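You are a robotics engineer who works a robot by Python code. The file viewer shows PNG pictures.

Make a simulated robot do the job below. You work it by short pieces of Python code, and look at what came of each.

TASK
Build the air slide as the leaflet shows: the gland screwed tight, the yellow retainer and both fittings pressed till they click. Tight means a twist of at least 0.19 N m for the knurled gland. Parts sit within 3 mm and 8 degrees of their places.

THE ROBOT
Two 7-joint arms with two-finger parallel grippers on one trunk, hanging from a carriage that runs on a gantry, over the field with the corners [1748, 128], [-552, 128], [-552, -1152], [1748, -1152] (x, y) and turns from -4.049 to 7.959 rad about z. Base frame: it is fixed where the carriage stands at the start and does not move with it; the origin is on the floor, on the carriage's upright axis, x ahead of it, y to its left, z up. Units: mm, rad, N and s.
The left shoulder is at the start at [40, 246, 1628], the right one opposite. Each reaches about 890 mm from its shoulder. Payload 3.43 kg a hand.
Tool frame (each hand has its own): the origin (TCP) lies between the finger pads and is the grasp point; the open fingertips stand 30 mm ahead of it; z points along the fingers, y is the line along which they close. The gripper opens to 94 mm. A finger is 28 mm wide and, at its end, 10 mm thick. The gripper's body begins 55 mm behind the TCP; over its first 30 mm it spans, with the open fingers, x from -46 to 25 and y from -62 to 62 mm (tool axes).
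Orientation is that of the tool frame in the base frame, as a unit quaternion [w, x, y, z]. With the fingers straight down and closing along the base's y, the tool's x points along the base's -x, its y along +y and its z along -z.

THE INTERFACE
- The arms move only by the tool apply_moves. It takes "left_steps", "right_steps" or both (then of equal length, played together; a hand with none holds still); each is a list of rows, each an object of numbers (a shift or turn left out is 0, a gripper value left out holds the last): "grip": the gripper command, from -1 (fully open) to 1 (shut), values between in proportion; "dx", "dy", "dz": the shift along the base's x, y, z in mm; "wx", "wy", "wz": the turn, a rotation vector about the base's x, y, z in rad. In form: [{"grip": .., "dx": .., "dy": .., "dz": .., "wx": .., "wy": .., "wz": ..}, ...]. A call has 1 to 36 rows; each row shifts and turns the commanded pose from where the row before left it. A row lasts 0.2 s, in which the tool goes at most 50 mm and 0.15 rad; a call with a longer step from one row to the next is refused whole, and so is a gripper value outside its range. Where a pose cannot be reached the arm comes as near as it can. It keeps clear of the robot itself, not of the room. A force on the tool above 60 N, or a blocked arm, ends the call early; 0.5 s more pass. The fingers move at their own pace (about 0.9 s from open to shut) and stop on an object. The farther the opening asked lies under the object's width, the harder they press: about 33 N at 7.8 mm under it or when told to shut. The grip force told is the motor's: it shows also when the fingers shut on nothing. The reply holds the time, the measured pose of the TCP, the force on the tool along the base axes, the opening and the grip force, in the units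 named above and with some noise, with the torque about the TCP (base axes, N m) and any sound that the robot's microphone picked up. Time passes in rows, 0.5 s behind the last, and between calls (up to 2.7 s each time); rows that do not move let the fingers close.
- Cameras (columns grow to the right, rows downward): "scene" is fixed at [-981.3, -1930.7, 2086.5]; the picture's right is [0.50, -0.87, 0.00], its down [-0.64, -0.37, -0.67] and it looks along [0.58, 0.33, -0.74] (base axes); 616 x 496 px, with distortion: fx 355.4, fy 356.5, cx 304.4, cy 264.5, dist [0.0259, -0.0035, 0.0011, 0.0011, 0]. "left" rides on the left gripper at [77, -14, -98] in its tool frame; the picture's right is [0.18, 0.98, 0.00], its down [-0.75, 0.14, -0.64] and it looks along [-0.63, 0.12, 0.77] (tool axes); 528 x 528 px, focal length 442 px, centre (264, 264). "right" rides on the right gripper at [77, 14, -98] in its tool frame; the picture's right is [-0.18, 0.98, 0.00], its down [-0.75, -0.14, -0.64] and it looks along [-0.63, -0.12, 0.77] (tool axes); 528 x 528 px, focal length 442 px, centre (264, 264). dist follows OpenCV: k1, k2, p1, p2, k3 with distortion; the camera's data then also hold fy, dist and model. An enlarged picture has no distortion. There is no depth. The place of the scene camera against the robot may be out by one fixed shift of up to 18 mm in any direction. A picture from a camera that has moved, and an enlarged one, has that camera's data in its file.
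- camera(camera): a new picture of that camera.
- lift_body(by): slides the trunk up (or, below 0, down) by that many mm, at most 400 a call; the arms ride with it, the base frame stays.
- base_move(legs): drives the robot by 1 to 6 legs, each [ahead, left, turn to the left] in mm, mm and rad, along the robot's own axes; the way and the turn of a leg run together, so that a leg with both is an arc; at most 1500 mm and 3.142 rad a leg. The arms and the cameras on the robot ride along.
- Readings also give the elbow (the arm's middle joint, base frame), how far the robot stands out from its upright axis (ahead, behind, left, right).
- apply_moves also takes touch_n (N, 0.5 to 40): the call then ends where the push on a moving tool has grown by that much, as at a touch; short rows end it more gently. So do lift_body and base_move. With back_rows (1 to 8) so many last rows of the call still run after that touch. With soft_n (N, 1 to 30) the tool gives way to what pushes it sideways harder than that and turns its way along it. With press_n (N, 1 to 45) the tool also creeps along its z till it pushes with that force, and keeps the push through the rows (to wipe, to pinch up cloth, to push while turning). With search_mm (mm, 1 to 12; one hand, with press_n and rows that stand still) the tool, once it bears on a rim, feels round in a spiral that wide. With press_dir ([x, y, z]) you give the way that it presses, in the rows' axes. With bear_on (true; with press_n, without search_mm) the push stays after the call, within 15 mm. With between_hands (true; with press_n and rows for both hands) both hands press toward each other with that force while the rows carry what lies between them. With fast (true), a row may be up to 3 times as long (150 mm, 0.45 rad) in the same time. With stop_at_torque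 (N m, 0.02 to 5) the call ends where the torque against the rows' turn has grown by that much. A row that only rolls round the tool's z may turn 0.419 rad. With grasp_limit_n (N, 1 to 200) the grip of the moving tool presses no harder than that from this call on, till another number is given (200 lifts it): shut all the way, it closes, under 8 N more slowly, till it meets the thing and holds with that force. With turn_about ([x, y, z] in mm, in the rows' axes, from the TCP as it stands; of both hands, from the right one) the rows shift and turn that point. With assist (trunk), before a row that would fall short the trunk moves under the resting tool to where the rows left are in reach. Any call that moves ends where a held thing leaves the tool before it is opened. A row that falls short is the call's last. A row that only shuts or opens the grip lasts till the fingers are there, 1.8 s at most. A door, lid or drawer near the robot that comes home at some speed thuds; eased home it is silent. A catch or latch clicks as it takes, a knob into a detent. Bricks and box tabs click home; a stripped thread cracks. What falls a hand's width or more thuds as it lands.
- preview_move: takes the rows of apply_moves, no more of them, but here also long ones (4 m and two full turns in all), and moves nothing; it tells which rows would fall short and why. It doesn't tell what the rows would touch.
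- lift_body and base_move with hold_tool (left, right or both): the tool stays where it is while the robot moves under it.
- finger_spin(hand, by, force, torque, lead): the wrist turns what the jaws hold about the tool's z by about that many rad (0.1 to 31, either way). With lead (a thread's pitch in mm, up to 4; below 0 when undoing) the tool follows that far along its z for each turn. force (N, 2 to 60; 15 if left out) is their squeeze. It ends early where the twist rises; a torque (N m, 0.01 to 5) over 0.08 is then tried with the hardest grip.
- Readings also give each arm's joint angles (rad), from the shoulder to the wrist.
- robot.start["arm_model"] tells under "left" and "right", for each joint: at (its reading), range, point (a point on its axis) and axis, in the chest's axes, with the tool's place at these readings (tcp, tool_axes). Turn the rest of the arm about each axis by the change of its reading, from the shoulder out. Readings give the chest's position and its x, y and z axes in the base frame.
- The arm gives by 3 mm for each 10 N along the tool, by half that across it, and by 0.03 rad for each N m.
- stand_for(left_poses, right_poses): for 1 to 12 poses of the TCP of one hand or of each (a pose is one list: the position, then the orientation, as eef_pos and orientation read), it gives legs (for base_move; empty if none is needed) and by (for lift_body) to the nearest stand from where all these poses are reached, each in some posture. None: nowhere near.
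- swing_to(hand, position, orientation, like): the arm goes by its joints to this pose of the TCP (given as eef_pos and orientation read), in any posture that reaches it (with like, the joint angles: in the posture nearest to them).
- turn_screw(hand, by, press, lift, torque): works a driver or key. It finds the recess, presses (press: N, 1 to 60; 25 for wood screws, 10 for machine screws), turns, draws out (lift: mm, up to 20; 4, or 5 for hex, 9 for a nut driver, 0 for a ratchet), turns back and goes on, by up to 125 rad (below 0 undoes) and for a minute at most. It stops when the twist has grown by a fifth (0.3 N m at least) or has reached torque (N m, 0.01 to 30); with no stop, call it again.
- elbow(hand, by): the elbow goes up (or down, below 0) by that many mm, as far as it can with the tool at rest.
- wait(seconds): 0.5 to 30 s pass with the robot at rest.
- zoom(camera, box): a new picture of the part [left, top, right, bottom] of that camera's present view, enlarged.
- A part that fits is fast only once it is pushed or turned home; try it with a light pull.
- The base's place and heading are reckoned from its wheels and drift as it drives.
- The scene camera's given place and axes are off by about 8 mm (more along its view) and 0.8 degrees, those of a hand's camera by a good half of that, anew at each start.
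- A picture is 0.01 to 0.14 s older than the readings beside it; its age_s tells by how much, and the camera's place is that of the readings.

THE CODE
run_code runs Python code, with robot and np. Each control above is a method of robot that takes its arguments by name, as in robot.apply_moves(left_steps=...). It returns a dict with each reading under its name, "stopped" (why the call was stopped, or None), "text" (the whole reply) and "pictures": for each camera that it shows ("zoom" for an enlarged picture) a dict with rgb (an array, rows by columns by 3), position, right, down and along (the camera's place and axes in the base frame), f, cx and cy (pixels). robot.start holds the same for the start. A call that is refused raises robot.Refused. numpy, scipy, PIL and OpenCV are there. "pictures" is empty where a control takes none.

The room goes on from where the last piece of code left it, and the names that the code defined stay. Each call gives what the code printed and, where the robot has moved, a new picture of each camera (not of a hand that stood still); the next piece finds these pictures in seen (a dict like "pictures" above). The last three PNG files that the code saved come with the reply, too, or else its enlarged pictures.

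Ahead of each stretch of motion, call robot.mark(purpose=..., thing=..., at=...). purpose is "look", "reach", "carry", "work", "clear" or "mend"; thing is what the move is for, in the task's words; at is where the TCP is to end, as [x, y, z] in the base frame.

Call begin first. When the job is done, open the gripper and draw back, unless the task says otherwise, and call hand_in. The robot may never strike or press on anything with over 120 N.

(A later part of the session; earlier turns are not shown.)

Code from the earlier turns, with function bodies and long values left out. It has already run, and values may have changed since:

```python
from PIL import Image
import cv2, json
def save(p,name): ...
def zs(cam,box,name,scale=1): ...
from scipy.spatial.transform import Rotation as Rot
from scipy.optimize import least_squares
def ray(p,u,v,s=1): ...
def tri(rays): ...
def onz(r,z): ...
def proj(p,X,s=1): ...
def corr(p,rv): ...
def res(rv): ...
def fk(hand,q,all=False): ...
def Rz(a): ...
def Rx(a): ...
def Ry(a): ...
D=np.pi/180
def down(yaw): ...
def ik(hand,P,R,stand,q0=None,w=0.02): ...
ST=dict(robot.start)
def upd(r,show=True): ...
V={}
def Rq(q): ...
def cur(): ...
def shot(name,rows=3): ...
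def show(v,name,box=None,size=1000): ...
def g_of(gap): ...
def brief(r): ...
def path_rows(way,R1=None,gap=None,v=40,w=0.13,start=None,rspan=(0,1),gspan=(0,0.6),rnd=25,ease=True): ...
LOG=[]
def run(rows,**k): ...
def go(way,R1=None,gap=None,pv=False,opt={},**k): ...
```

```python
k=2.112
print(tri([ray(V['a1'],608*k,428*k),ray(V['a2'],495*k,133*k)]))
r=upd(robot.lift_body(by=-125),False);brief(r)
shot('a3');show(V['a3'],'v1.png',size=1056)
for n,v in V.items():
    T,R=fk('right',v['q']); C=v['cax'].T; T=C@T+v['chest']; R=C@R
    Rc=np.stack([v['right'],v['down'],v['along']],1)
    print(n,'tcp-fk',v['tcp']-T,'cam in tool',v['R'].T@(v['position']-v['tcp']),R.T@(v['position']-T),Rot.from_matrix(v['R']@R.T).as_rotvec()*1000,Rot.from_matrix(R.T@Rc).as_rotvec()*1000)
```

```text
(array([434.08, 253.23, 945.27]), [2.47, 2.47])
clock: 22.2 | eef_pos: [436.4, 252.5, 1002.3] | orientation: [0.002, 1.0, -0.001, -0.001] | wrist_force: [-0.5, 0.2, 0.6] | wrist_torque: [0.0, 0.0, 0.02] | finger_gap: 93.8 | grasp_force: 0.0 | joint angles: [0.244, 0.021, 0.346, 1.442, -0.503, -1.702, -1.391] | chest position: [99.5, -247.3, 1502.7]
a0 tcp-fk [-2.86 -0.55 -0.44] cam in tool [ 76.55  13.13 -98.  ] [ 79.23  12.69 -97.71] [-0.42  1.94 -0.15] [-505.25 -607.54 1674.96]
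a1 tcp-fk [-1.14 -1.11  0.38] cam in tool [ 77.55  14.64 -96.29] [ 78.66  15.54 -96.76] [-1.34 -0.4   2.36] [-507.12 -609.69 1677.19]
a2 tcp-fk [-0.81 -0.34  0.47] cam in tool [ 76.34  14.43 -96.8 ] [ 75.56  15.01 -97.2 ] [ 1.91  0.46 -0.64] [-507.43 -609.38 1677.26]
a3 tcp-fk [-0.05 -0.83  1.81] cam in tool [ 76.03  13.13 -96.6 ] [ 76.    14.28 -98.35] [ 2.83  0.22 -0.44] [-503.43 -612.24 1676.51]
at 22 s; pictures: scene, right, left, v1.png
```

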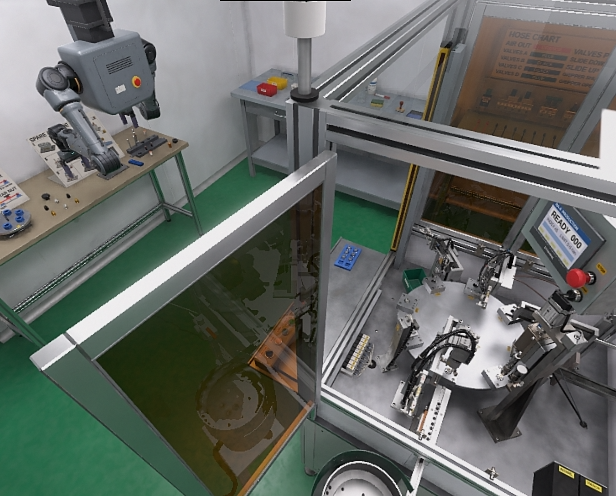

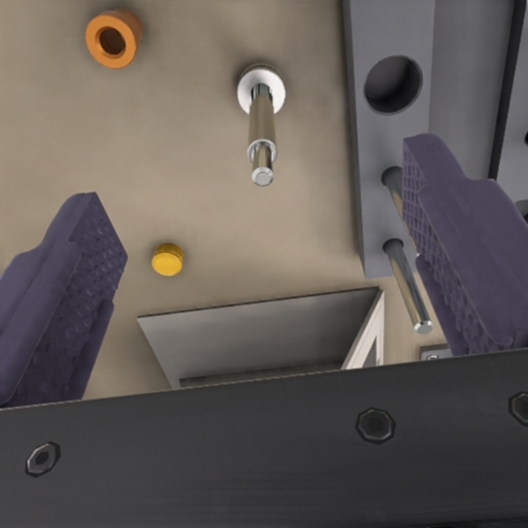

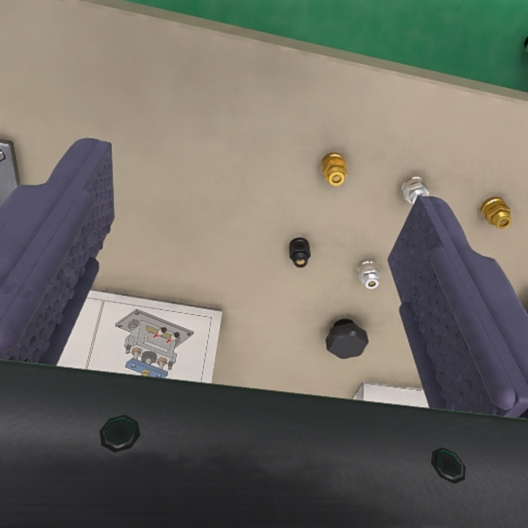

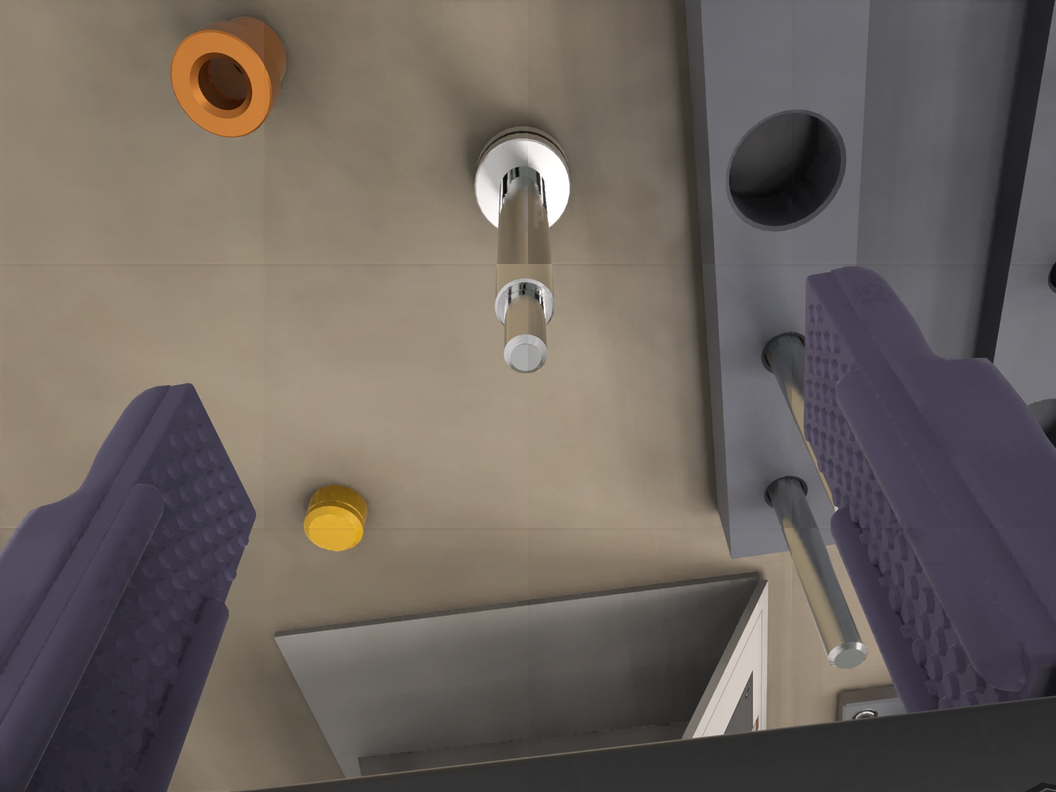

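```python
from scipy.ndimage import map_coordinates, gaussian_filter
from scipy.optimize import minimize
from scipy.signal import fftconvolve
RC0=Rot.from_matrix([v['R'].T@np.stack([v['right'],v['down'],v['along']],1) for v in V.values()]).mean().as_matrix()
al=np.array([-77,-14,0.]);al/=np.linalg.norm(al); rt=np.array([al[1],-al[0],0]); tl=np.arccos(RC0[2,2]); print(tl/D)
tl=40*D; al=al*np.sin(tl)+np.array([0,0,np.cos(tl)]); RC0n=np.stack([rt,np.cross(al,rt),al],1); print(Rot.from_matrix(RC0@RC0n.T).as_rotvec()*1000)
PC0=np.array([77,14,-98.])
CAL=np.zeros(6); DV={}; PT={}; OBS={}
def meas_pose(v):
    Rc=np.stack([v['right'],v['down'],v['along']],1); Ra=Rc@RC0.T
    R=Rot.from_matrix([Ra,v['R']]).mean().as_matrix()
    return (v['position']-R@PC0+v['tcp'])/2,R
def tool(n,dv=None):
    v=V[n]
    if 'mp' not in v: v['mp']=meas_pose(v)
    P,R=v['mp']; dv=DV.get(n,np.zeros(6)) if dv is None else dv
    return P+dv[:3],Rot.from_rotvec(dv[3:]/1000).as_matrix()@R
def camof(P,R,cal=None):
    cal=CAL if cal is None else cal
    Rc=R@Rot.from_rotvec(cal[3:6]/1000).as_matrix()@RC0
    return dict(position=P+R@(PC0+cal[:3]),right=Rc[:,0],down=Rc[:,1],along=Rc[:,2],f=1766.0*(1+(cal[6]/1000 if len(cal)>6 else 0)),cx=1055.5,cy=1055.5)
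def cam(n):
    c=camof(*tool(n)); c['rgb']=V[n]['rgb']; return c
def ortho(c,X,half,res,ax=((1,0,0),(0,-1,0)),hv=None):
    a=np.arange(-half,half+1e-6,res); b=a if hv is None else np.arange(-hv,hv+1e-6,res); A,B=np.meshgrid(a,b)
    uv=proj(c,np.array(X,float)+A[...,None]*np.array(ax[0])+B[...,None]*np.array(ax[1])).astype(np.float32)
    return cv2.remap(c['rgb'],uv[...,0],uv[...,1],cv2.INTER_CUBIC,borderMode=cv2.BORDER_REPLICATE)
TH=[]
def fitcirc(c,X,r0,r1,sr=1.5,ax=((1,0,0),(0,-1,0)),label='',arc=None):
    half=(r1+sr)*1.25; res=half/100; im=ortho(c,X,half,res,ax)
    g=gaussian_filter(np.sqrt(im.astype(np.float32)+5),(1.0,1.0,0)); gy,gx=np.gradient(g,axis=(0,1))
    th=np.linspace(0,2*np.pi,120,endpoint=False) if arc is None else np.linspace(arc[0]*D,arc[1]*D,90); cs,sn=np.cos(th),-np.sin(th)
    def sc(P):
        P=np.atleast_2d(P); x=(100+(P[:,0:1]+P[:,2:3]*cs)/res).astype(np.float32); y=(100+(P[:,1:2]+P[:,2:3]*sn)/res).astype(np.float32)
        GX=cv2.remap(gx,x,y,cv2.INTER_LINEAR);GY=cv2.remap(gy,x,y,cv2.INTER_LINEAR)
        rad=np.linalg.norm(GX*cs[:,None]+GY*sn[:,None],axis=-1); tan=np.linalg.norm(-GX*sn[:,None]+GY*cs[:,None],axis=-1)
        return np.sqrt(np.maximum(rad-0.7*tan,0)).mean(1)
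    G=np.array(np.meshgrid(np.linspace(-sr,sr,35),np.linspace(-sr,sr,35),np.linspace(r0,r1,20))).reshape(3,-1).T
    b=G[np.argmax(sc(G))]
    for st in (sr/14,sr/70):
        G=b+np.array(np.meshgrid(*[np.linspace(-st,st,11)]*3)).reshape(3,-1).T; G[:,2]=np.clip(G[:,2],r0,r1); S=sc(G); b=G[np.argmax(S)]
    C=np.array(X,float)+b[0]*np.array(ax[0])+b[1]*np.array(ax[1])
    t=im[:200,:200].copy()
    for a in np.linspace(0,2*np.pi,24,endpoint=False): cv2.circle(t,(int(round((100+(b[0]+b[2]*np.cos(a))/res)*8)),int(round((100+(b[1]+b[2]*np.sin(a))/res)*8))),6,(0,255,0),-1,cv2.LINE_AA,3)
    cv2.putText(t,f'{label} r{b[2]:.2f}',(2,12),0,0.45,(0,255,255),1); TH.append(t)
    return C,b[2]
def sheet(name='t.png',n=5):
    T=TH+[np.zeros_like(TH[0])]*((-len(TH))%n)
    Image.fromarray(np.vstack([np.hstack(T[i:i+n]) for i in range(0,len(T),n)])).save(name); TH.clear()
FR={'h1':(863,3.8,5.2),'h2':(863,3.8,5.2),'H1':(873,8,10.5),'H2':(873,8,10.5),'H3':(873,11.5,14),'screwF':(853,3.5,5.5),'bushN':(877,9,11.5),'bushF':(877,9,11.5),'gland':(870,14,18),
'rod1':(940,2.9,3.9),'rod2':(940,2.9,3.9),'disc':(857,10.5,13),'ptop':(945,2.3,3.2),'ret':(862,6.5,8.2)}
RAD={}
def obs(n,name,uv=None,k=1,sr=1.5,**kw):
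    c=cam(n); z,r0,r1=FR[name][:3]
    if name in PT: z=PT[name][2]
    X=PT[name] if uv is None else onz(ray(c,uv[0],uv[1],1/k),z)
    C,r=fitcirc(c,X,r0,r1,sr,label=n+' '+name,**kw); OBS[(n,name)]=proj(c,C); RAD[(n,name)]=r; return C,r
man={'a0':(2.112,dict(h2=(710,66),h1=(711,183),H2=(913,36),H1=(896,161),screwF=(790,229),bushN=(501,163),gland=(559,286))),
'a1':(2.112,dict(h1=(254,62),h2=(377,21),screwF=(232,180),H1=(332,263),H2=(442,233),H3=(570,197),rod2=(727,233),rod1=(881,193),disc=(589,318),ptop=(608,428),bushF=(538,460))),
'a2':(2.112,dict(H3=(667,46),disc=(494,62),ptop=(495,133),rod2=(706,251),rod1=(711,374),ret=(358,329))),
'a3':(2,dict(bushF=(221,84),disc=(523,186),ptop=(526,357),H3=(786,170),rod1=(848,657),ret=(334,530)))}
for n,(k,d) in man.items():
    for name,uv in d.items(): obs(n,name,uv,k,sr=1.0)
sheet(n=6)
show(V['a3'],'v1.png',(250,700,650,1100),800);show(V['a3'],'v2.png',(1500,500,1900,1000),640)
```

```text
39.987611924308005
[-1.43 -0.04  5.93]
at 22 s; pictures: t.png, v1.png, v2.png
```

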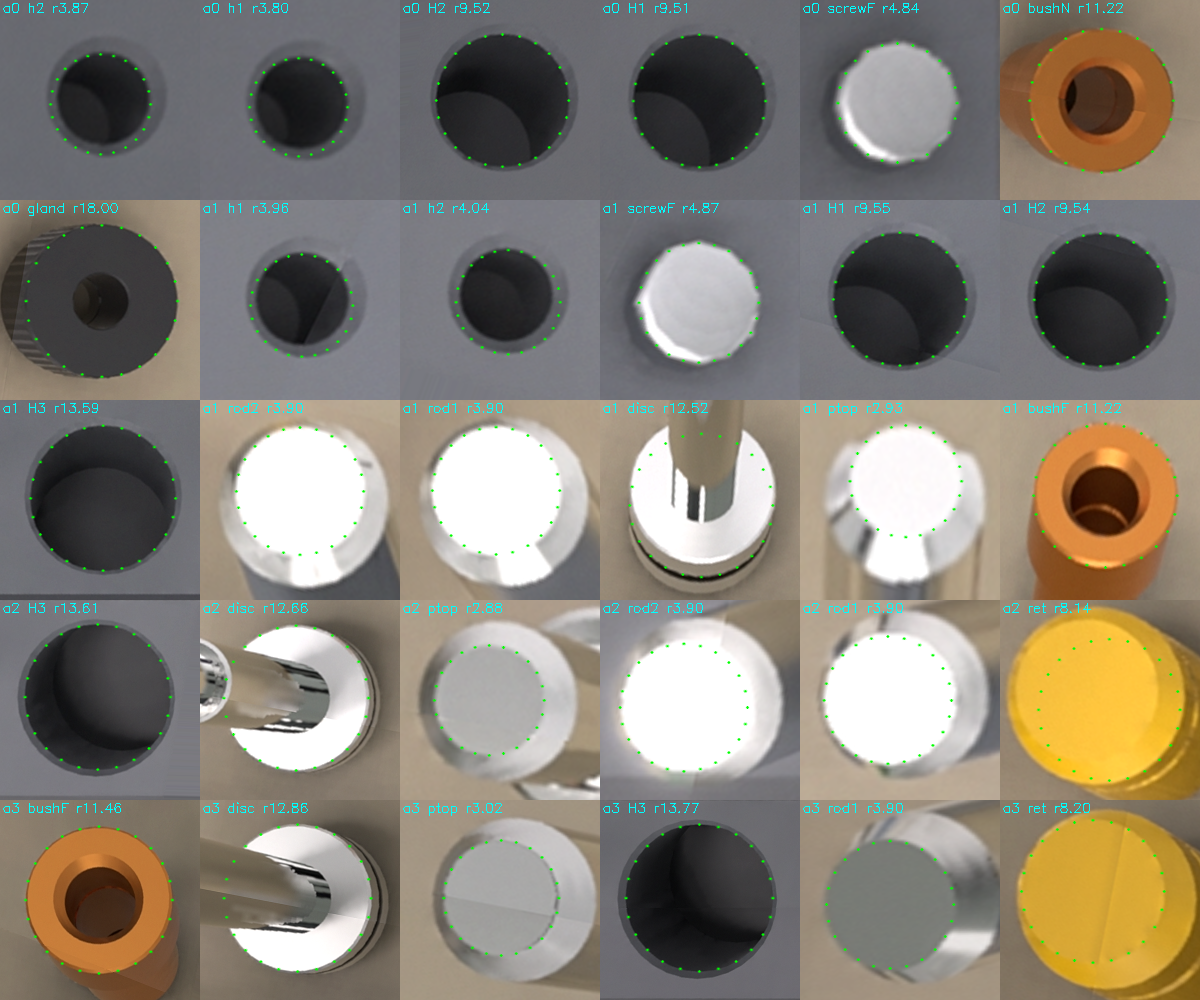

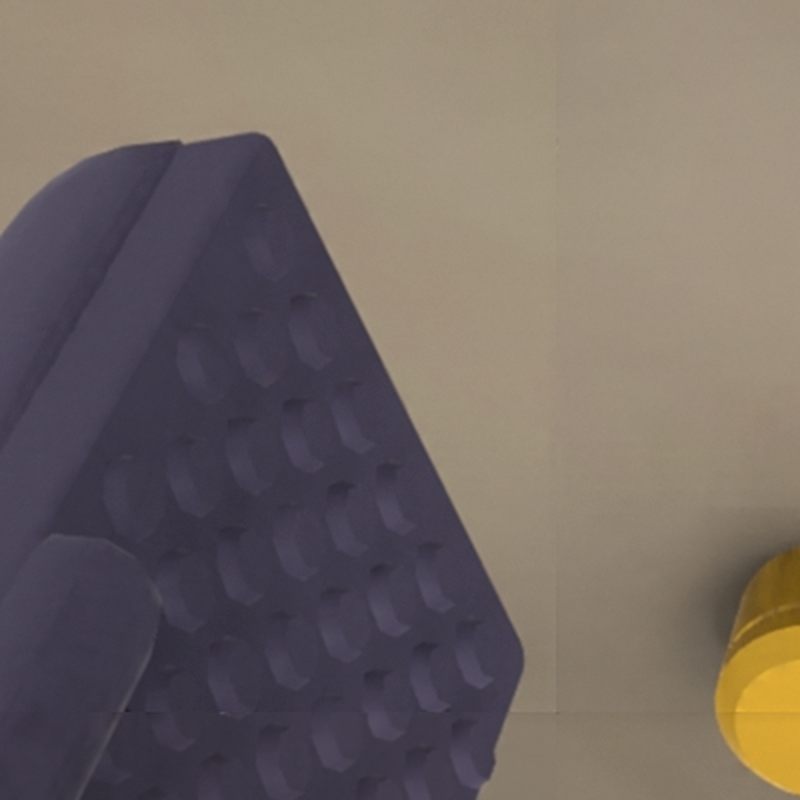

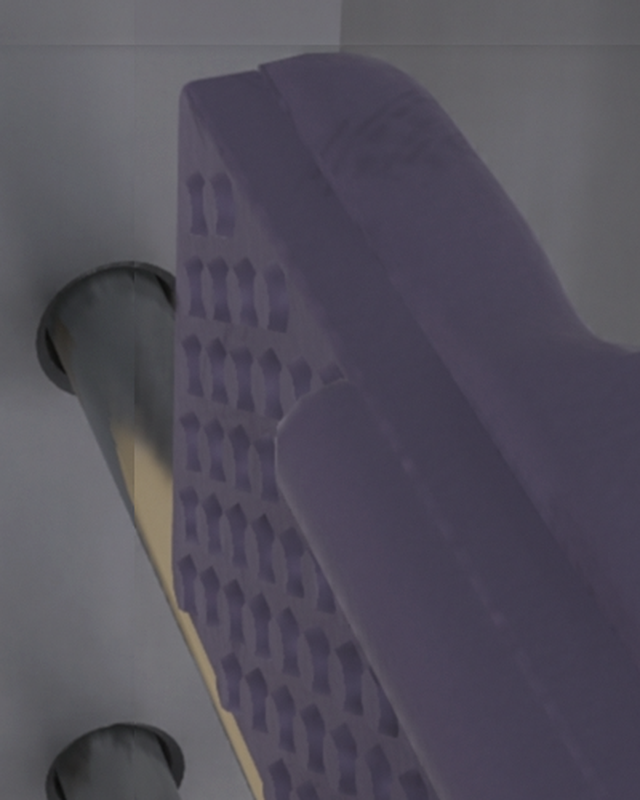

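```python
FR.update(h1=(863,3.2,3.8),h2=(863,3.2,3.8),rod1=(940,3.6,4.4),rod2=(940,3.6,4.4),ret=(862,8,9.2),gland=(870,17,19),bushF=(877,10.6,11.8),bushN=(877,10.6,11.8))
for n,(k,d) in man.items():
    for name,uv in d.items():
        if name in('h1','h2','rod1','rod2','ret','gland','bushF'): obs(n,name,uv,k,sr=1.5 if name=='ret' else 1.0)
sheet(n=5)
for k in [('a1','disc')]: OBS.pop(k)
FING=[((1,-1),(383.5,764.5)),((-1,-1),(512.5,1027)),((1,1),(1612.7,551)),((-1,1),(1607.7,863.5))]
FP=np.array([13.5,47.2,30.]); CAL=np.zeros(7)
SAMEZ=[('h1','h2'),('H1','H2'),('H2','H3'),('rod1','rod2'),('bushN','bushF')]; SAMEXY=[('disc','ptop')]
def BA(verbose=True):
    global CAL,FP
    views=sorted({n for n,_ in OBS}); names=sorted({m for _,m in OBS})
    for m in names:
        if m not in PT:
            n=[a for a,b in OBS if b==m][0]; PT[m]=onz(ray(cam(n),*OBS[(n,m)]),FR[m][0])
    idx={m:i for i,m in enumerate(names)}
    per={n:([idx[m] for a,m in OBS if a==n],np.array([OBS[(a,m)] for a,m in OBS if a==n])) for n in views}
    x0=np.r_[CAL,FP,np.concatenate([DV.get(n,np.zeros(6)) for n in views]),np.concatenate([PT[m] for m in names])]
    z0=np.array([FR[m][0] for m in names]); nv=len(views)
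    def un(x): return x[:7],x[7:10],x[10:10+6*nv].reshape(-1,6),x[10+6*nv:].reshape(-1,3)
    def res(x):
        cal,fp,dv,X=un(x); r=[cal/[3,3,3,6,6,6,2],(fp-[13.5,47.2,30])/[1,.6,.7],(dv/[.5,.5,.5,1.3,1.3,1.3]).ravel(),(X[:,2]-z0)/15]
        c=camof(np.zeros(3),np.eye(3),cal)
        r+=[(proj(c,fp*[s[0],s[1],1])-uv)/2.5 for s,uv in FING]
        for i,n in enumerate(views):
            e=(proj(camof(*tool(n,dv[i]),cal),X[per[n][0]])-per[n][1]).ravel()/0.8; r.append(e/(1+(e/3)**2)**0.25)
        r.append([(X[idx[a],2]-X[idx[b],2])/0.1 for a,b in SAMEZ if a in idx and b in idx])
        r+=[(X[idx[a],:2]-X[idx[b],:2])/0.15 for a,b in SAMEXY if a in idx and b in idx]
        return np.concatenate(r)
    o=least_squares(res,x0); CAL,FP,dv,X=un(o.x); sd=un(np.sqrt(np.diag(np.linalg.inv(o.jac.T@o.jac))))
    for i,n in enumerate(views): DV[n]=dv[i]
    for m in names: PT[m]=X[idx[m]]
    print('cost',round(2*o.cost,1),'dof',len(o.fun)-len(o.x),'CAL',CAL,'+-',sd[0],'FP',FP)
    for (n,m),uv in OBS.items():
        e=proj(cam(n),PT[m])-uv
        if np.abs(e).max()>2: print('  big',n,m,e)
    if verbose:
        for n in views[-5:]: print(n,DV[n])
        for m in (names if verbose is True else verbose): print(m,PT[m],sd[3][idx[m]])
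BA()
print(tool('a3'))
```

```text
cost 12.1 dof 45 CAL [-2.5   2.7   6.53 -5.23 -1.19 -3.15  0.42] +- [0.61 0.37 0.98 1.37 1.8  2.14 1.84] FP [13.63 47.34 29.68]
a0 [ 0.15 -0.08 -0.03 -0.17 -0.24 -0.05]
a1 [-0.2   0.23  0.23  0.23  0.28 -0.18]
a2 [ 0.19 -0.03  0.05  0.1  -0.17  0.07]
a3 [-0.15 -0.12 -0.27 -0.4  -0.09  0.09]
H1 [532.57 186.02 872.86] [0.48 0.44 1.26]
H2 [482.61 185.95 872.86] [0.39 0.39 1.25]
H3 [427.72 185.81 872.86] [0.35 0.33 1.25]
bushF [472.24 310.48 878.19] [0.5  0.71 1.68]
bushN [503.32  12.15 878.19] [0.58 0.59 1.68]
disc [431.4  250.02 860.29] [0.42 0.4  1.58]
gland [569.17  30.48 870.  ] [ 7.36  0.62 15.  ]
h1 [533.03 106.23 862.91] [0.98 0.66 2.9 ]
h2 [482.95 106.13 862.91] [0.65 0.62 2.9 ]
ptop [431.39 249.95 948.81] [0.4  0.38 1.09]
ret [330.87 335.05 863.04] [0.98 0.76 1.68]
rod1 [327.77 185.59 942.91] [0.49 0.37 1.08]
rod2 [377.81 185.69 942.9 ] [0.39 0.34 1.08]
screwF [564.61 146.09 855.5 ] [1.93 1.24 4.66]
(array([ 435.8 ,  252.85, 1001.31]), array([[ 1., -0., -0.],
       [-0., -1., -0.],
       [-0.,  0., -1.]]))
at 22 s; pictures: t.png
```

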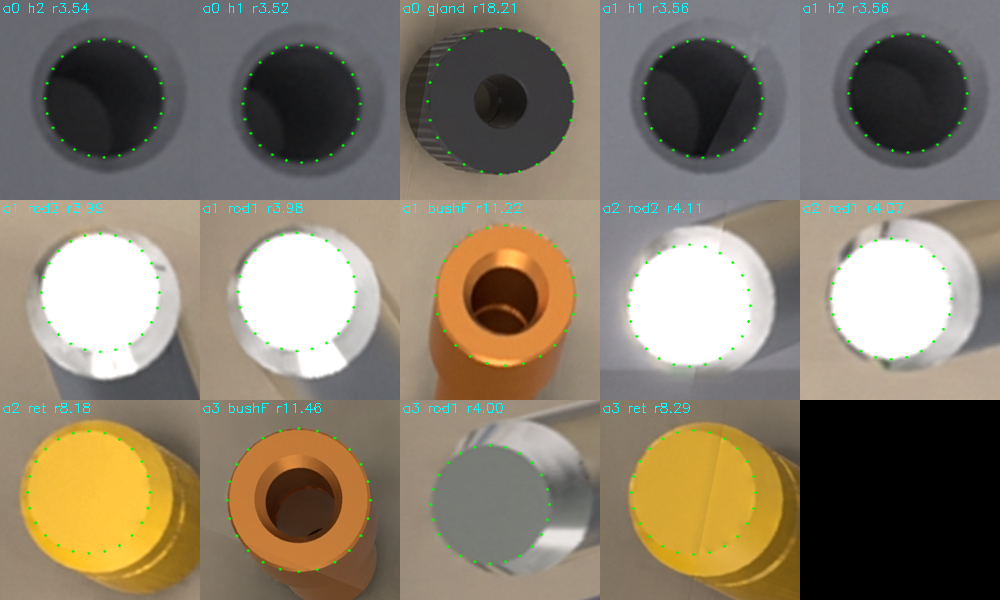

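```python
def dashes(im,c,P,col=(0,255,0),r=3):
    for u in np.atleast_2d(proj(c,P)): cv2.circle(im,(int(round(u[0]*8)),int(round(u[1]*8))),r*8,col,-1,cv2.LINE_AA,3)
def circ(C,r,n=36,ax=((1,0,0),(0,1,0))):
    a=np.linspace(0,2*np.pi,n,endpoint=False); return np.array(C)+r*(np.outer(np.cos(a),ax[0])+np.outer(np.sin(a),ax[1]))
robot.mark(purpose='reach',thing='piston rod',at=[431.4,250,943])
go([(431.8,250.2,985),(431.4,250,943)],down(180),gap=36,start=tool('a3'),v=14)
shot('a4')
obs('a4','ptop');obs('a4','disc');obs('a4','bushF');obs('a4','H3');sheet(n=4)
BA(['ptop']);print(tool('a4'))
show(V['a4'],'v1.png',size=1056)
```

```text
clock: 23.8 | eef_pos: [431.0, 249.8, 942.8] | orientation: [0.003, 1.0, -0.002, -0.001] | wrist_force: [-0.7, 0.1, 0.8] | wrist_torque: [-0.03, -0.01, -0.01] | finger_gap: 36.0 | grasp_force: 0.0 | joint angles: [0.227, 0.084, 0.255, 1.279, -0.469, -1.522, -1.346] | right joints allow a turn about the tool's z of: [6.283, -3.142] | chest position: [99.4, -247.4, 1502.7]
cost 13.5 dof 53 CAL [-2.39  2.74  6.36 -5.13 -1.14 -3.22  0.65] +- [0.54 0.35 0.93 1.27 1.59 2.12 1.78] FP [13.65 47.4  29.69]
a0 [ 0.15 -0.11 -0.04 -0.23 -0.24 -0.05]
a1 [-0.25  0.26  0.22  0.15  0.44 -0.22]
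a2 [ 0.05 -0.08  0.06 -0.04 -0.    0.  ]
a3 [-0.32 -0.18 -0.29 -0.61  0.04 -0.04]
a4 [ 0.37  0.12  0.03  0.45 -0.19  0.28]
ptop [431.3  249.87 948.93] [0.38 0.31 0.96]
(array([430.97, 249.48, 941.7 ]), array([[ 1.  , -0.  , -0.  ],
       [-0.  , -1.  , -0.01],
       [-0.  ,  0.01, -1.  ]]))
at 24 s; pictures: scene, right, t.png, v1.png
```

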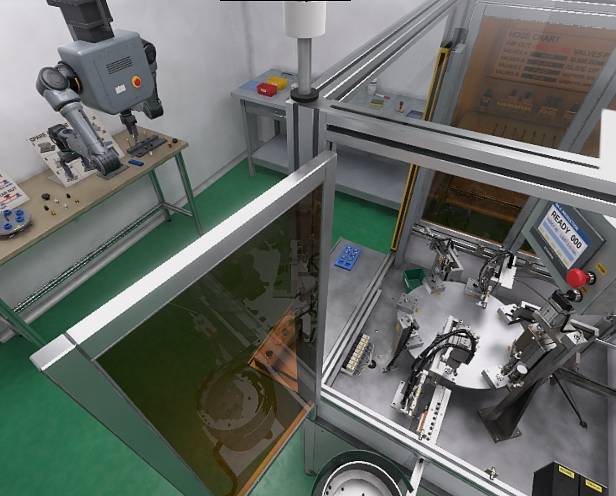

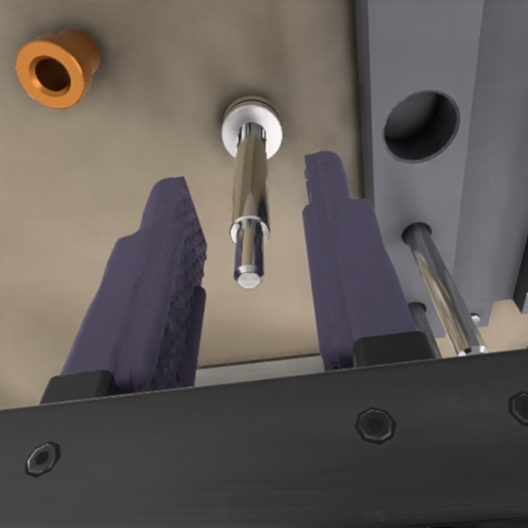

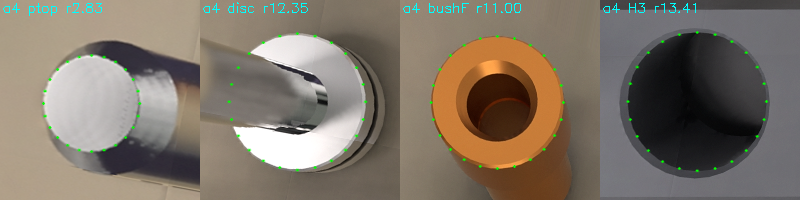

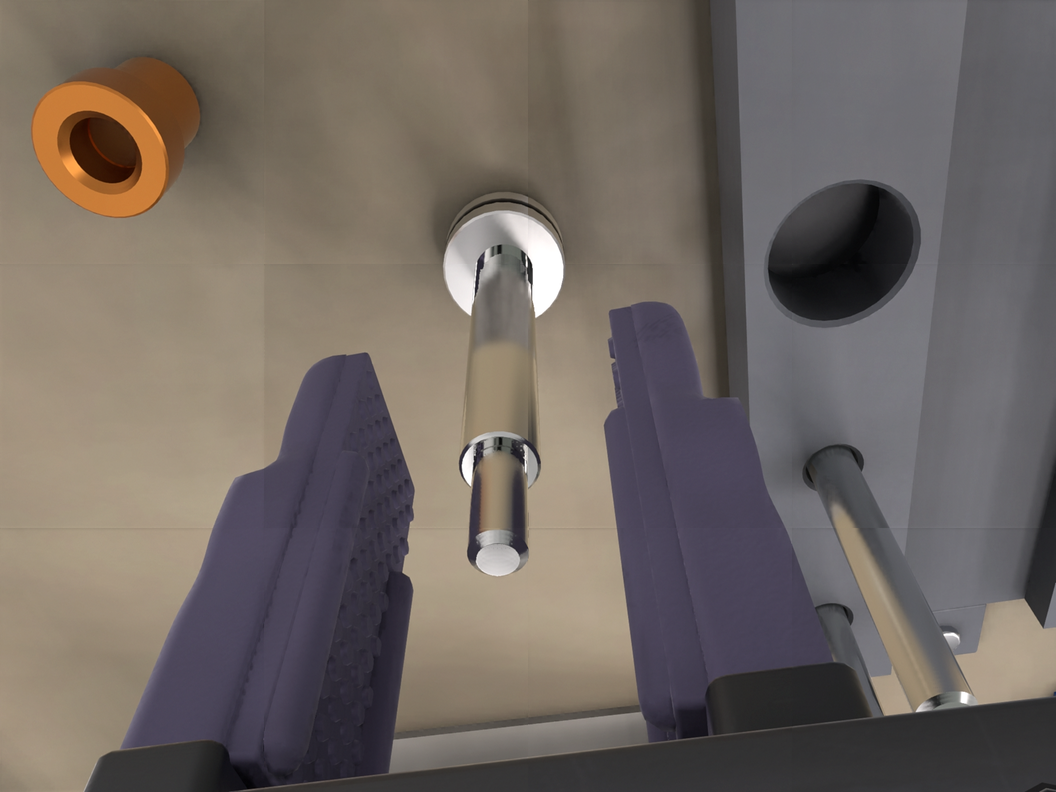

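```python
np.set_printoptions(precision=2)
def tilt(R,Rt): return Rot.from_matrix(R@Rt.T).as_rotvec()*1000
run([{'grip':1}])
shot('a5')
go([(431,250,1062),(215,125,1058)],down(180),pv=True,rnd=35)
go([(431,250,1062),(215,125,1058),(107,108,1040)],down(180),pv=True,rnd=35)
show(V['a5'],'v1.png',size=1056)
```

```text
clock: 24.6 | eef_pos: [431.0, 249.8, 942.8] | orientation: [0.004, 1.0, 0.003, -0.001] | wrist_force: [-0.5, -0.5, 0.2] | mean force: [-0.05, 0.17, -0.13] | wrist_torque: [0.0, -0.01, 0.02] | finger_gap: 10.8 | grasp_force: 32.6 | joint angles: [0.227, 0.086, 0.255, 1.279, -0.475, -1.52, -1.351] | right joints allow a turn about the tool's z of: [6.283, -3.142] | chest position: [99.4, -247.4, 1502.7]
12 every row is in reach
15 every row is in reach
at 25 s; pictures: scene, right, v1.png
```

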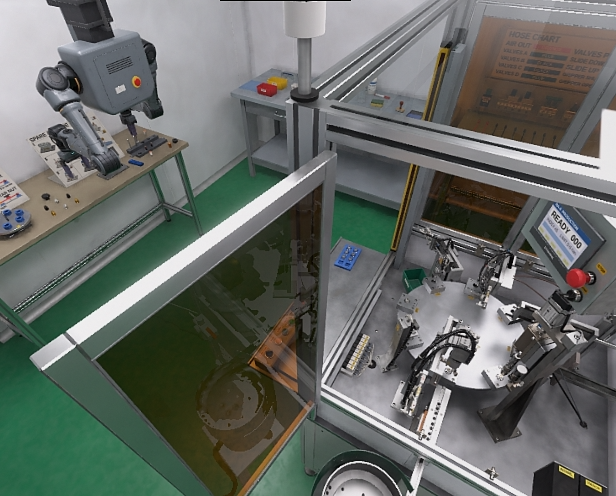

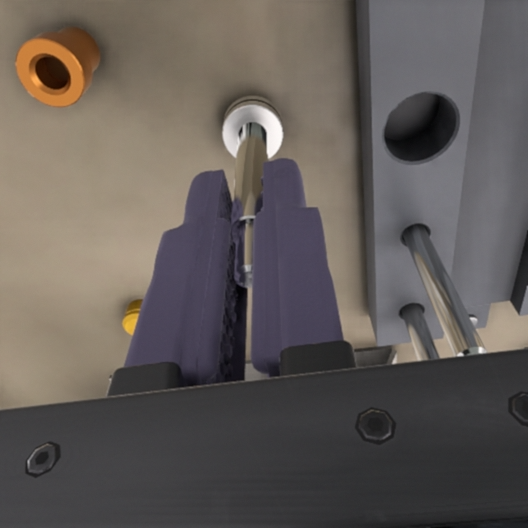

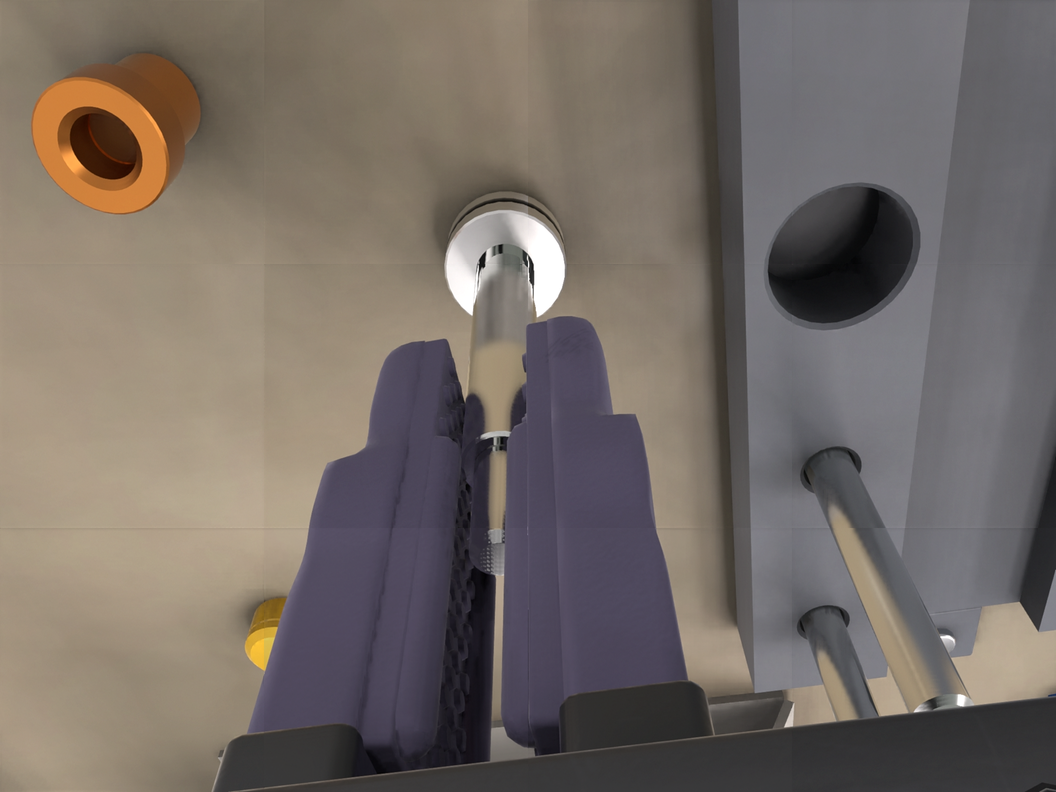

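```python
obs('a5','bushF');obs('a5','H3');BA(False)
def intool(n,X):
    P,R=tool(n); return R.T@(np.array(X)-P)
C,r=fitcirc(cam('a5'),PT['disc'],11.8,12.8,1.0); discT=intool('a5',C); print(C,r,discT,intool('a5',PT['ptop']))
robot.mark(purpose='carry',thing='piston rod',at=[107,108,975])
go([(431,250,1062),(185,142,1056)],down(180),rnd=35)
shot('b0');show(V['b0'],'v1.png',size=1056)
P,R=tool('b0');C,r=fitcirc(cam('b0'),P+R@discT,11.8,12.8,1.5);print(intool('b0',C),r);sheet()
```

```text
cost 13.8 dof 57 CAL [-2.38  2.73  6.39 -5.19 -1.32 -3.24  0.57] +- [0.53 0.35 0.92 1.26 1.55 2.12 1.76] FP [13.65 47.4  29.7 ]
[431.32 249.59 860.6 ] 12.358947368421054 [ 0.53 -0.48 81.17] [ 0.41 -0.17 -7.29]
clock: 27.5 | eef_pos: [183.5, 141.9, 1055.2] | orientation: [-0.001, 1.0, -0.003, 0.001] | wrist_force: [0.4, -0.1, -1.6] | wrist_torque: [0.0, 0.02, -0.02] | finger_gap: 10.8 | grasp_force: 33.2 | joint angles: [-0.044, -0.154, -0.213, 1.878, -0.508, -1.906, -0.853] | right joints allow a turn about the tool's z of: [0.175, -0.349] | chest position: [99.4, -247.4, 1502.7]
[ 0.53 -0.39 81.17] 12.383233082706768
at 27 s; pictures: scene, right, v1.png, t.png
```

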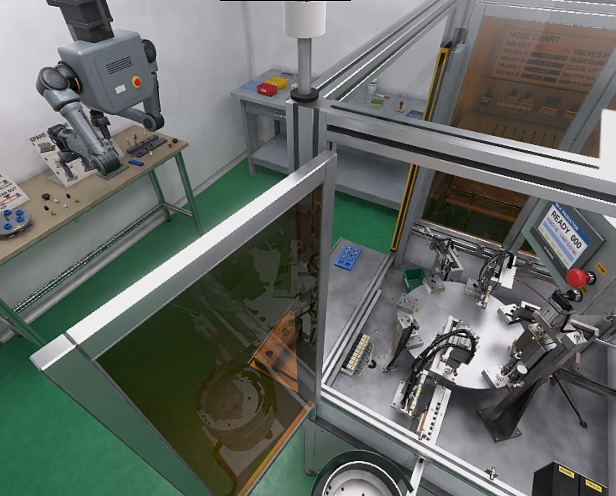

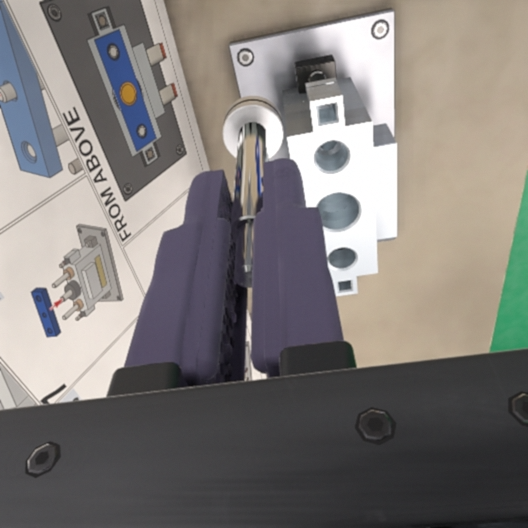

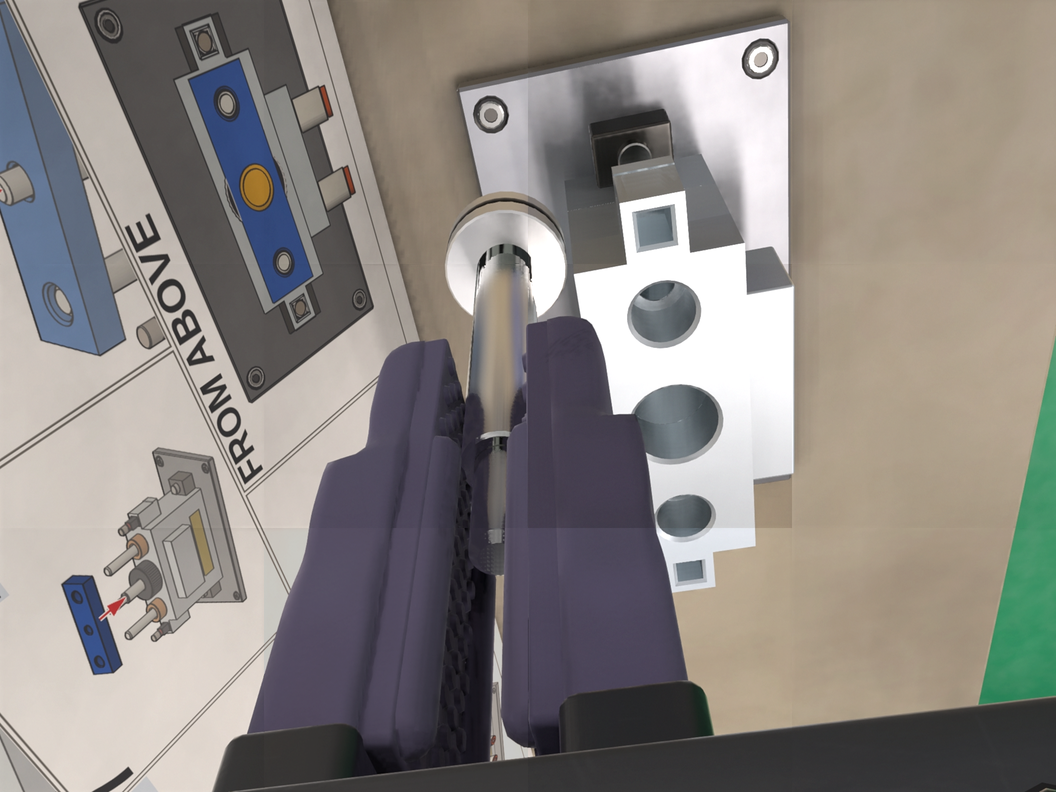

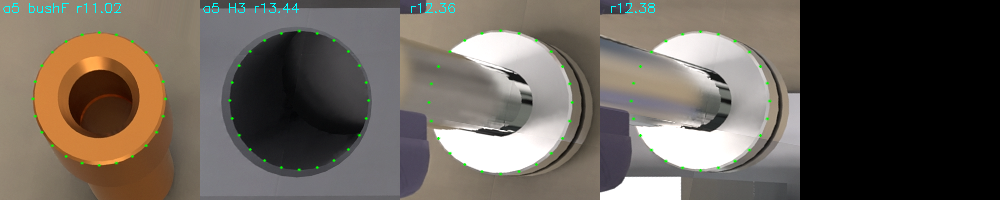

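```python
FR.update(BR=(928,9.8,11),BC=(928,13.7,15),BL=(928,9.8,11),bs1=(859,5.3,6.6),bs2=(859,5.3,6.6),bs3=(859,5.3,6.6))
SAMEZ+=[('BR','BC'),('BC','BL'),('bs1','bs2'),('bs1','bs3')]
for m,uv in dict(BR=(664,314),BC=(678,424),BL=(685,517),bs1=(490,114),bs2=(760,59)).items(): print(m,obs('b0',m,uv,2,sr=1.2))
for m,uv in dict(bs1=(753,499),bs3=(751,667)).items(): print(m,obs('a2',m,uv,2.112,sr=1.5))
sheet(n=4)
BA(['BR','BC','BL','bs1','bs2','bs3'])
Image.fromarray(ortho(cam('b0'),PT['BC'],80,0.15,hv=50)).save('v1.png')
```

```text
BR (array([143.36, 107.58, 928.  ]), np.float64(9.922887218045114))
BC (array([107.23, 107.5 , 928.  ]), np.float64(14.042105263157895))
BL (array([ 71.08, 107.41, 928.  ]), np.float64(9.940030075187972))
bs1 (array([184.17, 148.4 , 859.  ]), np.float64(5.405984962406015))
bs2 (array([184.29,  67.08, 859.  ]), np.float64(5.388992481203007))
bs1 (array([184.73, 148.54, 859.  ]), np.float64(5.3))
bs3 (array([ 33.31, 148.26, 859.  ]), np.float64(5.475413533834586))
cost 13.8 dof 63 CAL [-2.36  2.75  6.35 -5.17 -1.33 -3.07  0.57] +- [0.52 0.32 0.9  1.26 1.54 1.72 1.76] FP [13.65 47.41 29.7 ]
a2 [ 0.04 -0.07  0.08 -0.01  0.01 -0.01]
a3 [-0.37 -0.17 -0.24 -0.58  0.02 -0.  ]
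a4 [ 0.33  0.13  0.12  0.52 -0.18  0.39]
a5 [ 0.08 -0.07 -0.18 -0.08  0.01 -0.18]
b0 [ 0.02 -0.03 -0.01 -0.04 -0.03 -0.  ]
BR [143.39 107.54 928.  ] [4.54 0.82 8.66]
BC [107.25 107.46 928.  ] [5.97 0.85 8.66]
BL [ 71.1  107.38 928.  ] [7.41 0.89 8.66]
bs1 [184.03 148.42 858.28] [0.84 0.46 1.58]
bs2 [184.13  66.89 858.28] [0.86 0.64 1.58]
bs3 [ 32.28 148.16 858.28] [1.38 0.75 1.58]
at 27 s; pictures: t.png, v1.png
```

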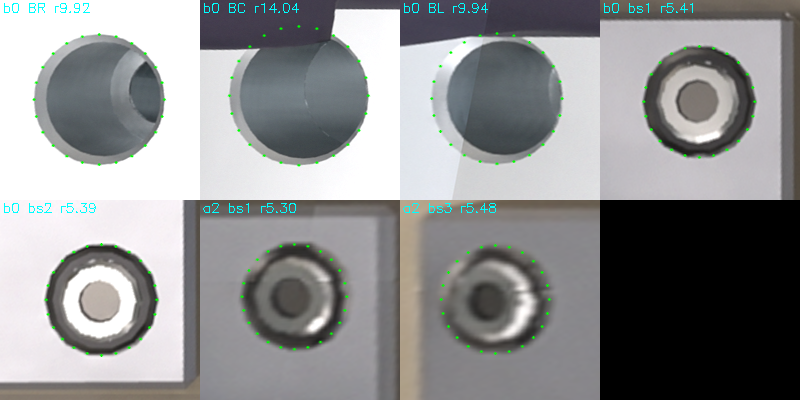

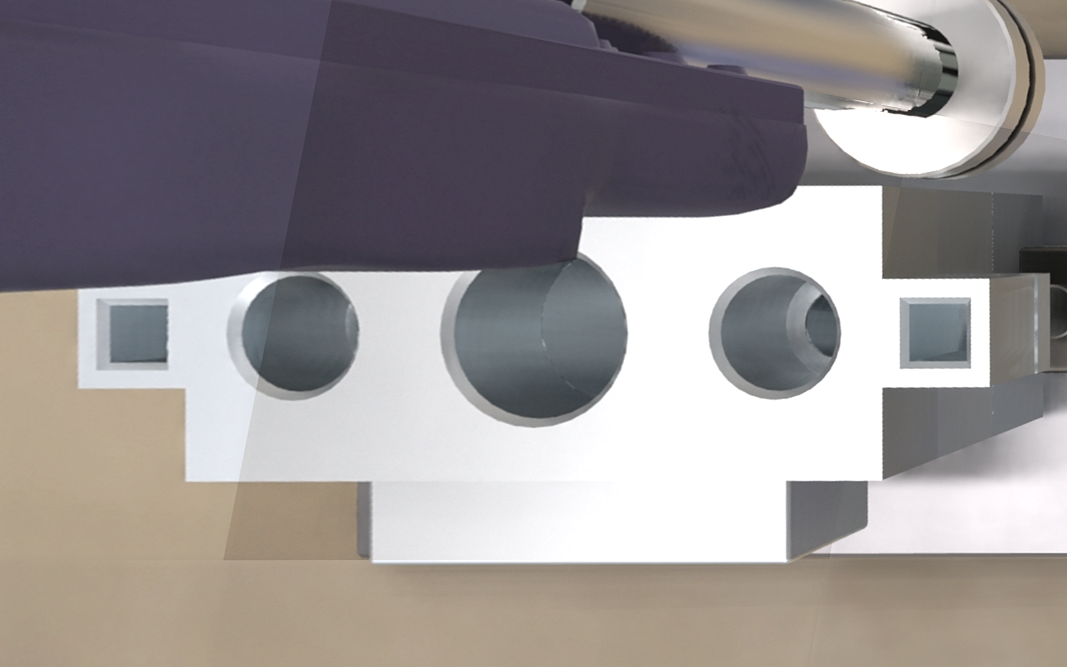

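```python
go([(112,110,1045),(107.5,107.2,1033)],down(180),v=22,rnd=10)
shot('b1');show(V['b1'],'v1.png',size=1056)
```

```text
clock: 29.0 | eef_pos: [109.2, 108.1, 1034.7] | orientation: [-0.002, 1.0, 0.0, -0.001] | wrist_force: [-0.4, 0.6, -0.8] | wrist_torque: [0.0, -0.02, 0.0] | finger_gap: 10.8 | grasp_force: 32.8 | joint angles: [-0.047, -0.113, -0.447, 1.805, -0.487, -1.834, -0.634] | right joints allow a turn about the tool's z of: [0.175, -0.524] | chest position: [99.4, -247.4, 1502.7]
at 29 s; pictures: scene, right, v1.png
```

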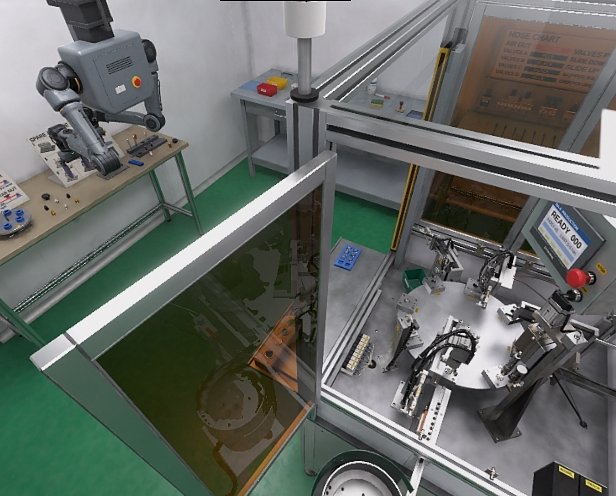

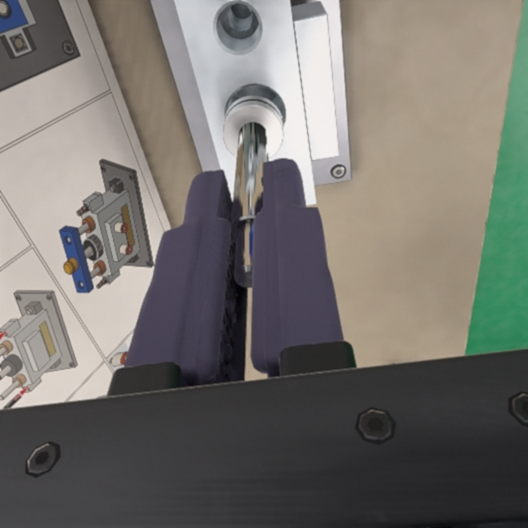

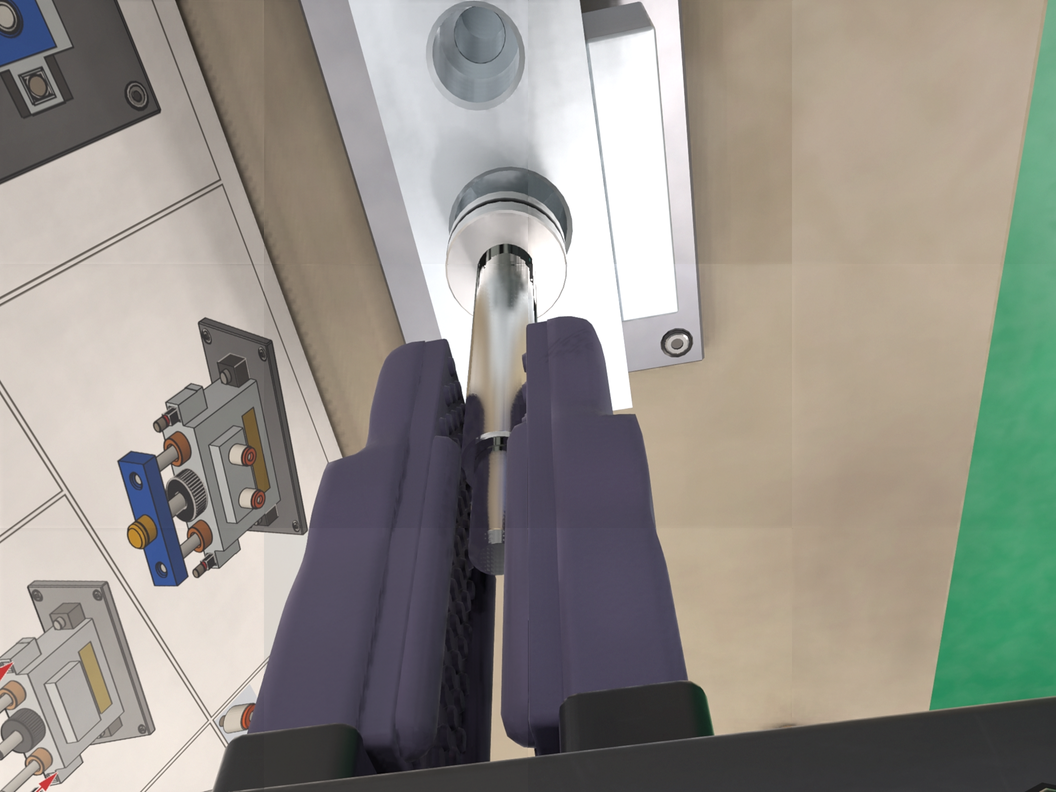

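```python
FR['bs4']=(858.3,5.1,5.7);SAMEZ+=[('bs1','bs4')]
for m in('bs1','bs2','bs3'): FR[m]=FR['bs4']
FR.update(BR=(928,9.6,10.2),BC=(928,13.7,14.3),BL=(928,9.6,10.2))
print(obs('b1','BR'),obs('b1','BC',arc=(-95,80)),obs('b1','bs4',(676,343),2))
BA(['BR','BC','BL','bs1','bs2','bs3','bs4'])
P,R=tool('b1');C,r=fitcirc(cam('b1'),P+R@discT,11.8,12.8,1.0);print(P,tilt(R,down(180)),'disc',C,intool('b1',C),r);sheet()
print(np.mean([PT[m] for m in('bs1','bs2','bs3','bs4')],0))
```

```text
(array([143.64, 108.04, 928.  ]), np.float64(9.98751879699248)) (array([107.46, 108.01, 928.  ]), np.float64(14.077368421052633)) (array([ 32.53,  66.75, 858.3 ]), np.float64(5.41578947368421))
cost 14.1 dof 68 CAL [-2.33  2.8   6.32 -5.12 -1.33 -2.66  0.59] +- [0.51 0.3  0.88 1.25 1.52 1.48 1.75] FP [13.66 47.43 29.71]
a3 [-0.36 -0.16 -0.24 -0.58  0.01 -0.02]
a4 [ 0.33  0.15  0.12  0.51 -0.18  0.39]
a5 [ 0.08 -0.06 -0.18 -0.08  0.01 -0.19]
b0 [-0.03  0.07  0.02  0.02  0.02 -0.13]
b1 [ 0.06 -0.14 -0.04 -0.1  -0.05  0.04]
BR [144.01 107.75 929.34] [0.86 0.35 2.27]
BC [108.08 107.72 929.34] [1.19 0.38 2.28]
BL [ 72.14 107.65 929.34] [1.5  0.44 2.28]
bs1 [184.   148.53 858.29] [0.81 0.39 1.57]
bs2 [184.06  66.99 858.29] [0.82 0.58 1.57]
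bs3 [ 32.25 148.33 858.29] [1.33 0.64 1.57]
bs4 [ 32.62  66.61 858.29] [1.   0.56 1.57]
[ 108.77  107.45 1034.02] [ 4.64  1.88 -0.25] disc [110.23 107.71 952.85] [ 1.61  0.11 81.17] 12.737142857142858
[108.23 107.62 858.29]
at 29 s; pictures: t.png
```

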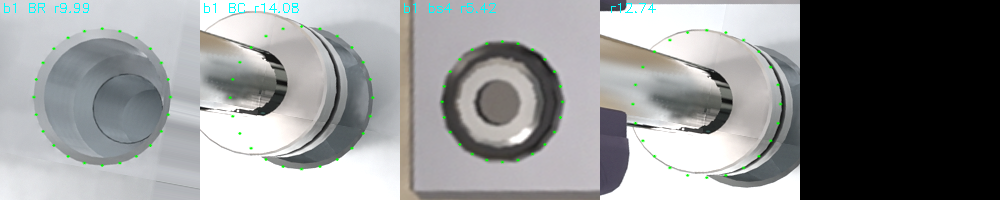

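```python
rows=[{'dx':-1.0,'dy':-0.15,'dz':-4,'wx':-0.002}]+[{'dz':-3}]*4+[{'dz':-5}]*10+[{'dz':-4}]
r=run(rows,touch_n=5)
```

```text
clock: 32.5 | eef_pos: [108.9, 108.3, 975.7] | orientation: [-0.002, 1.0, -0.001, -0.002] | wrist_force: [-0.7, 0.2, -0.5] | wrist_torque: [-0.01, -0.01, -0.01] | finger_gap: 10.8 | grasp_force: 32.7 | joint angles: [-0.019, -0.04, -0.501, 1.658, -0.478, -1.665, -0.576] | right joints allow a turn about the tool's z of: [4.887, -1.92] | chest position: [99.4, -247.3, 1502.7] | stopped in row 15 (right hand): the force on the tool changed by as much as was asked; the commanded pose now lies on the row's line, as far along as the tool got
at 32 s; pictures: scene, right
```

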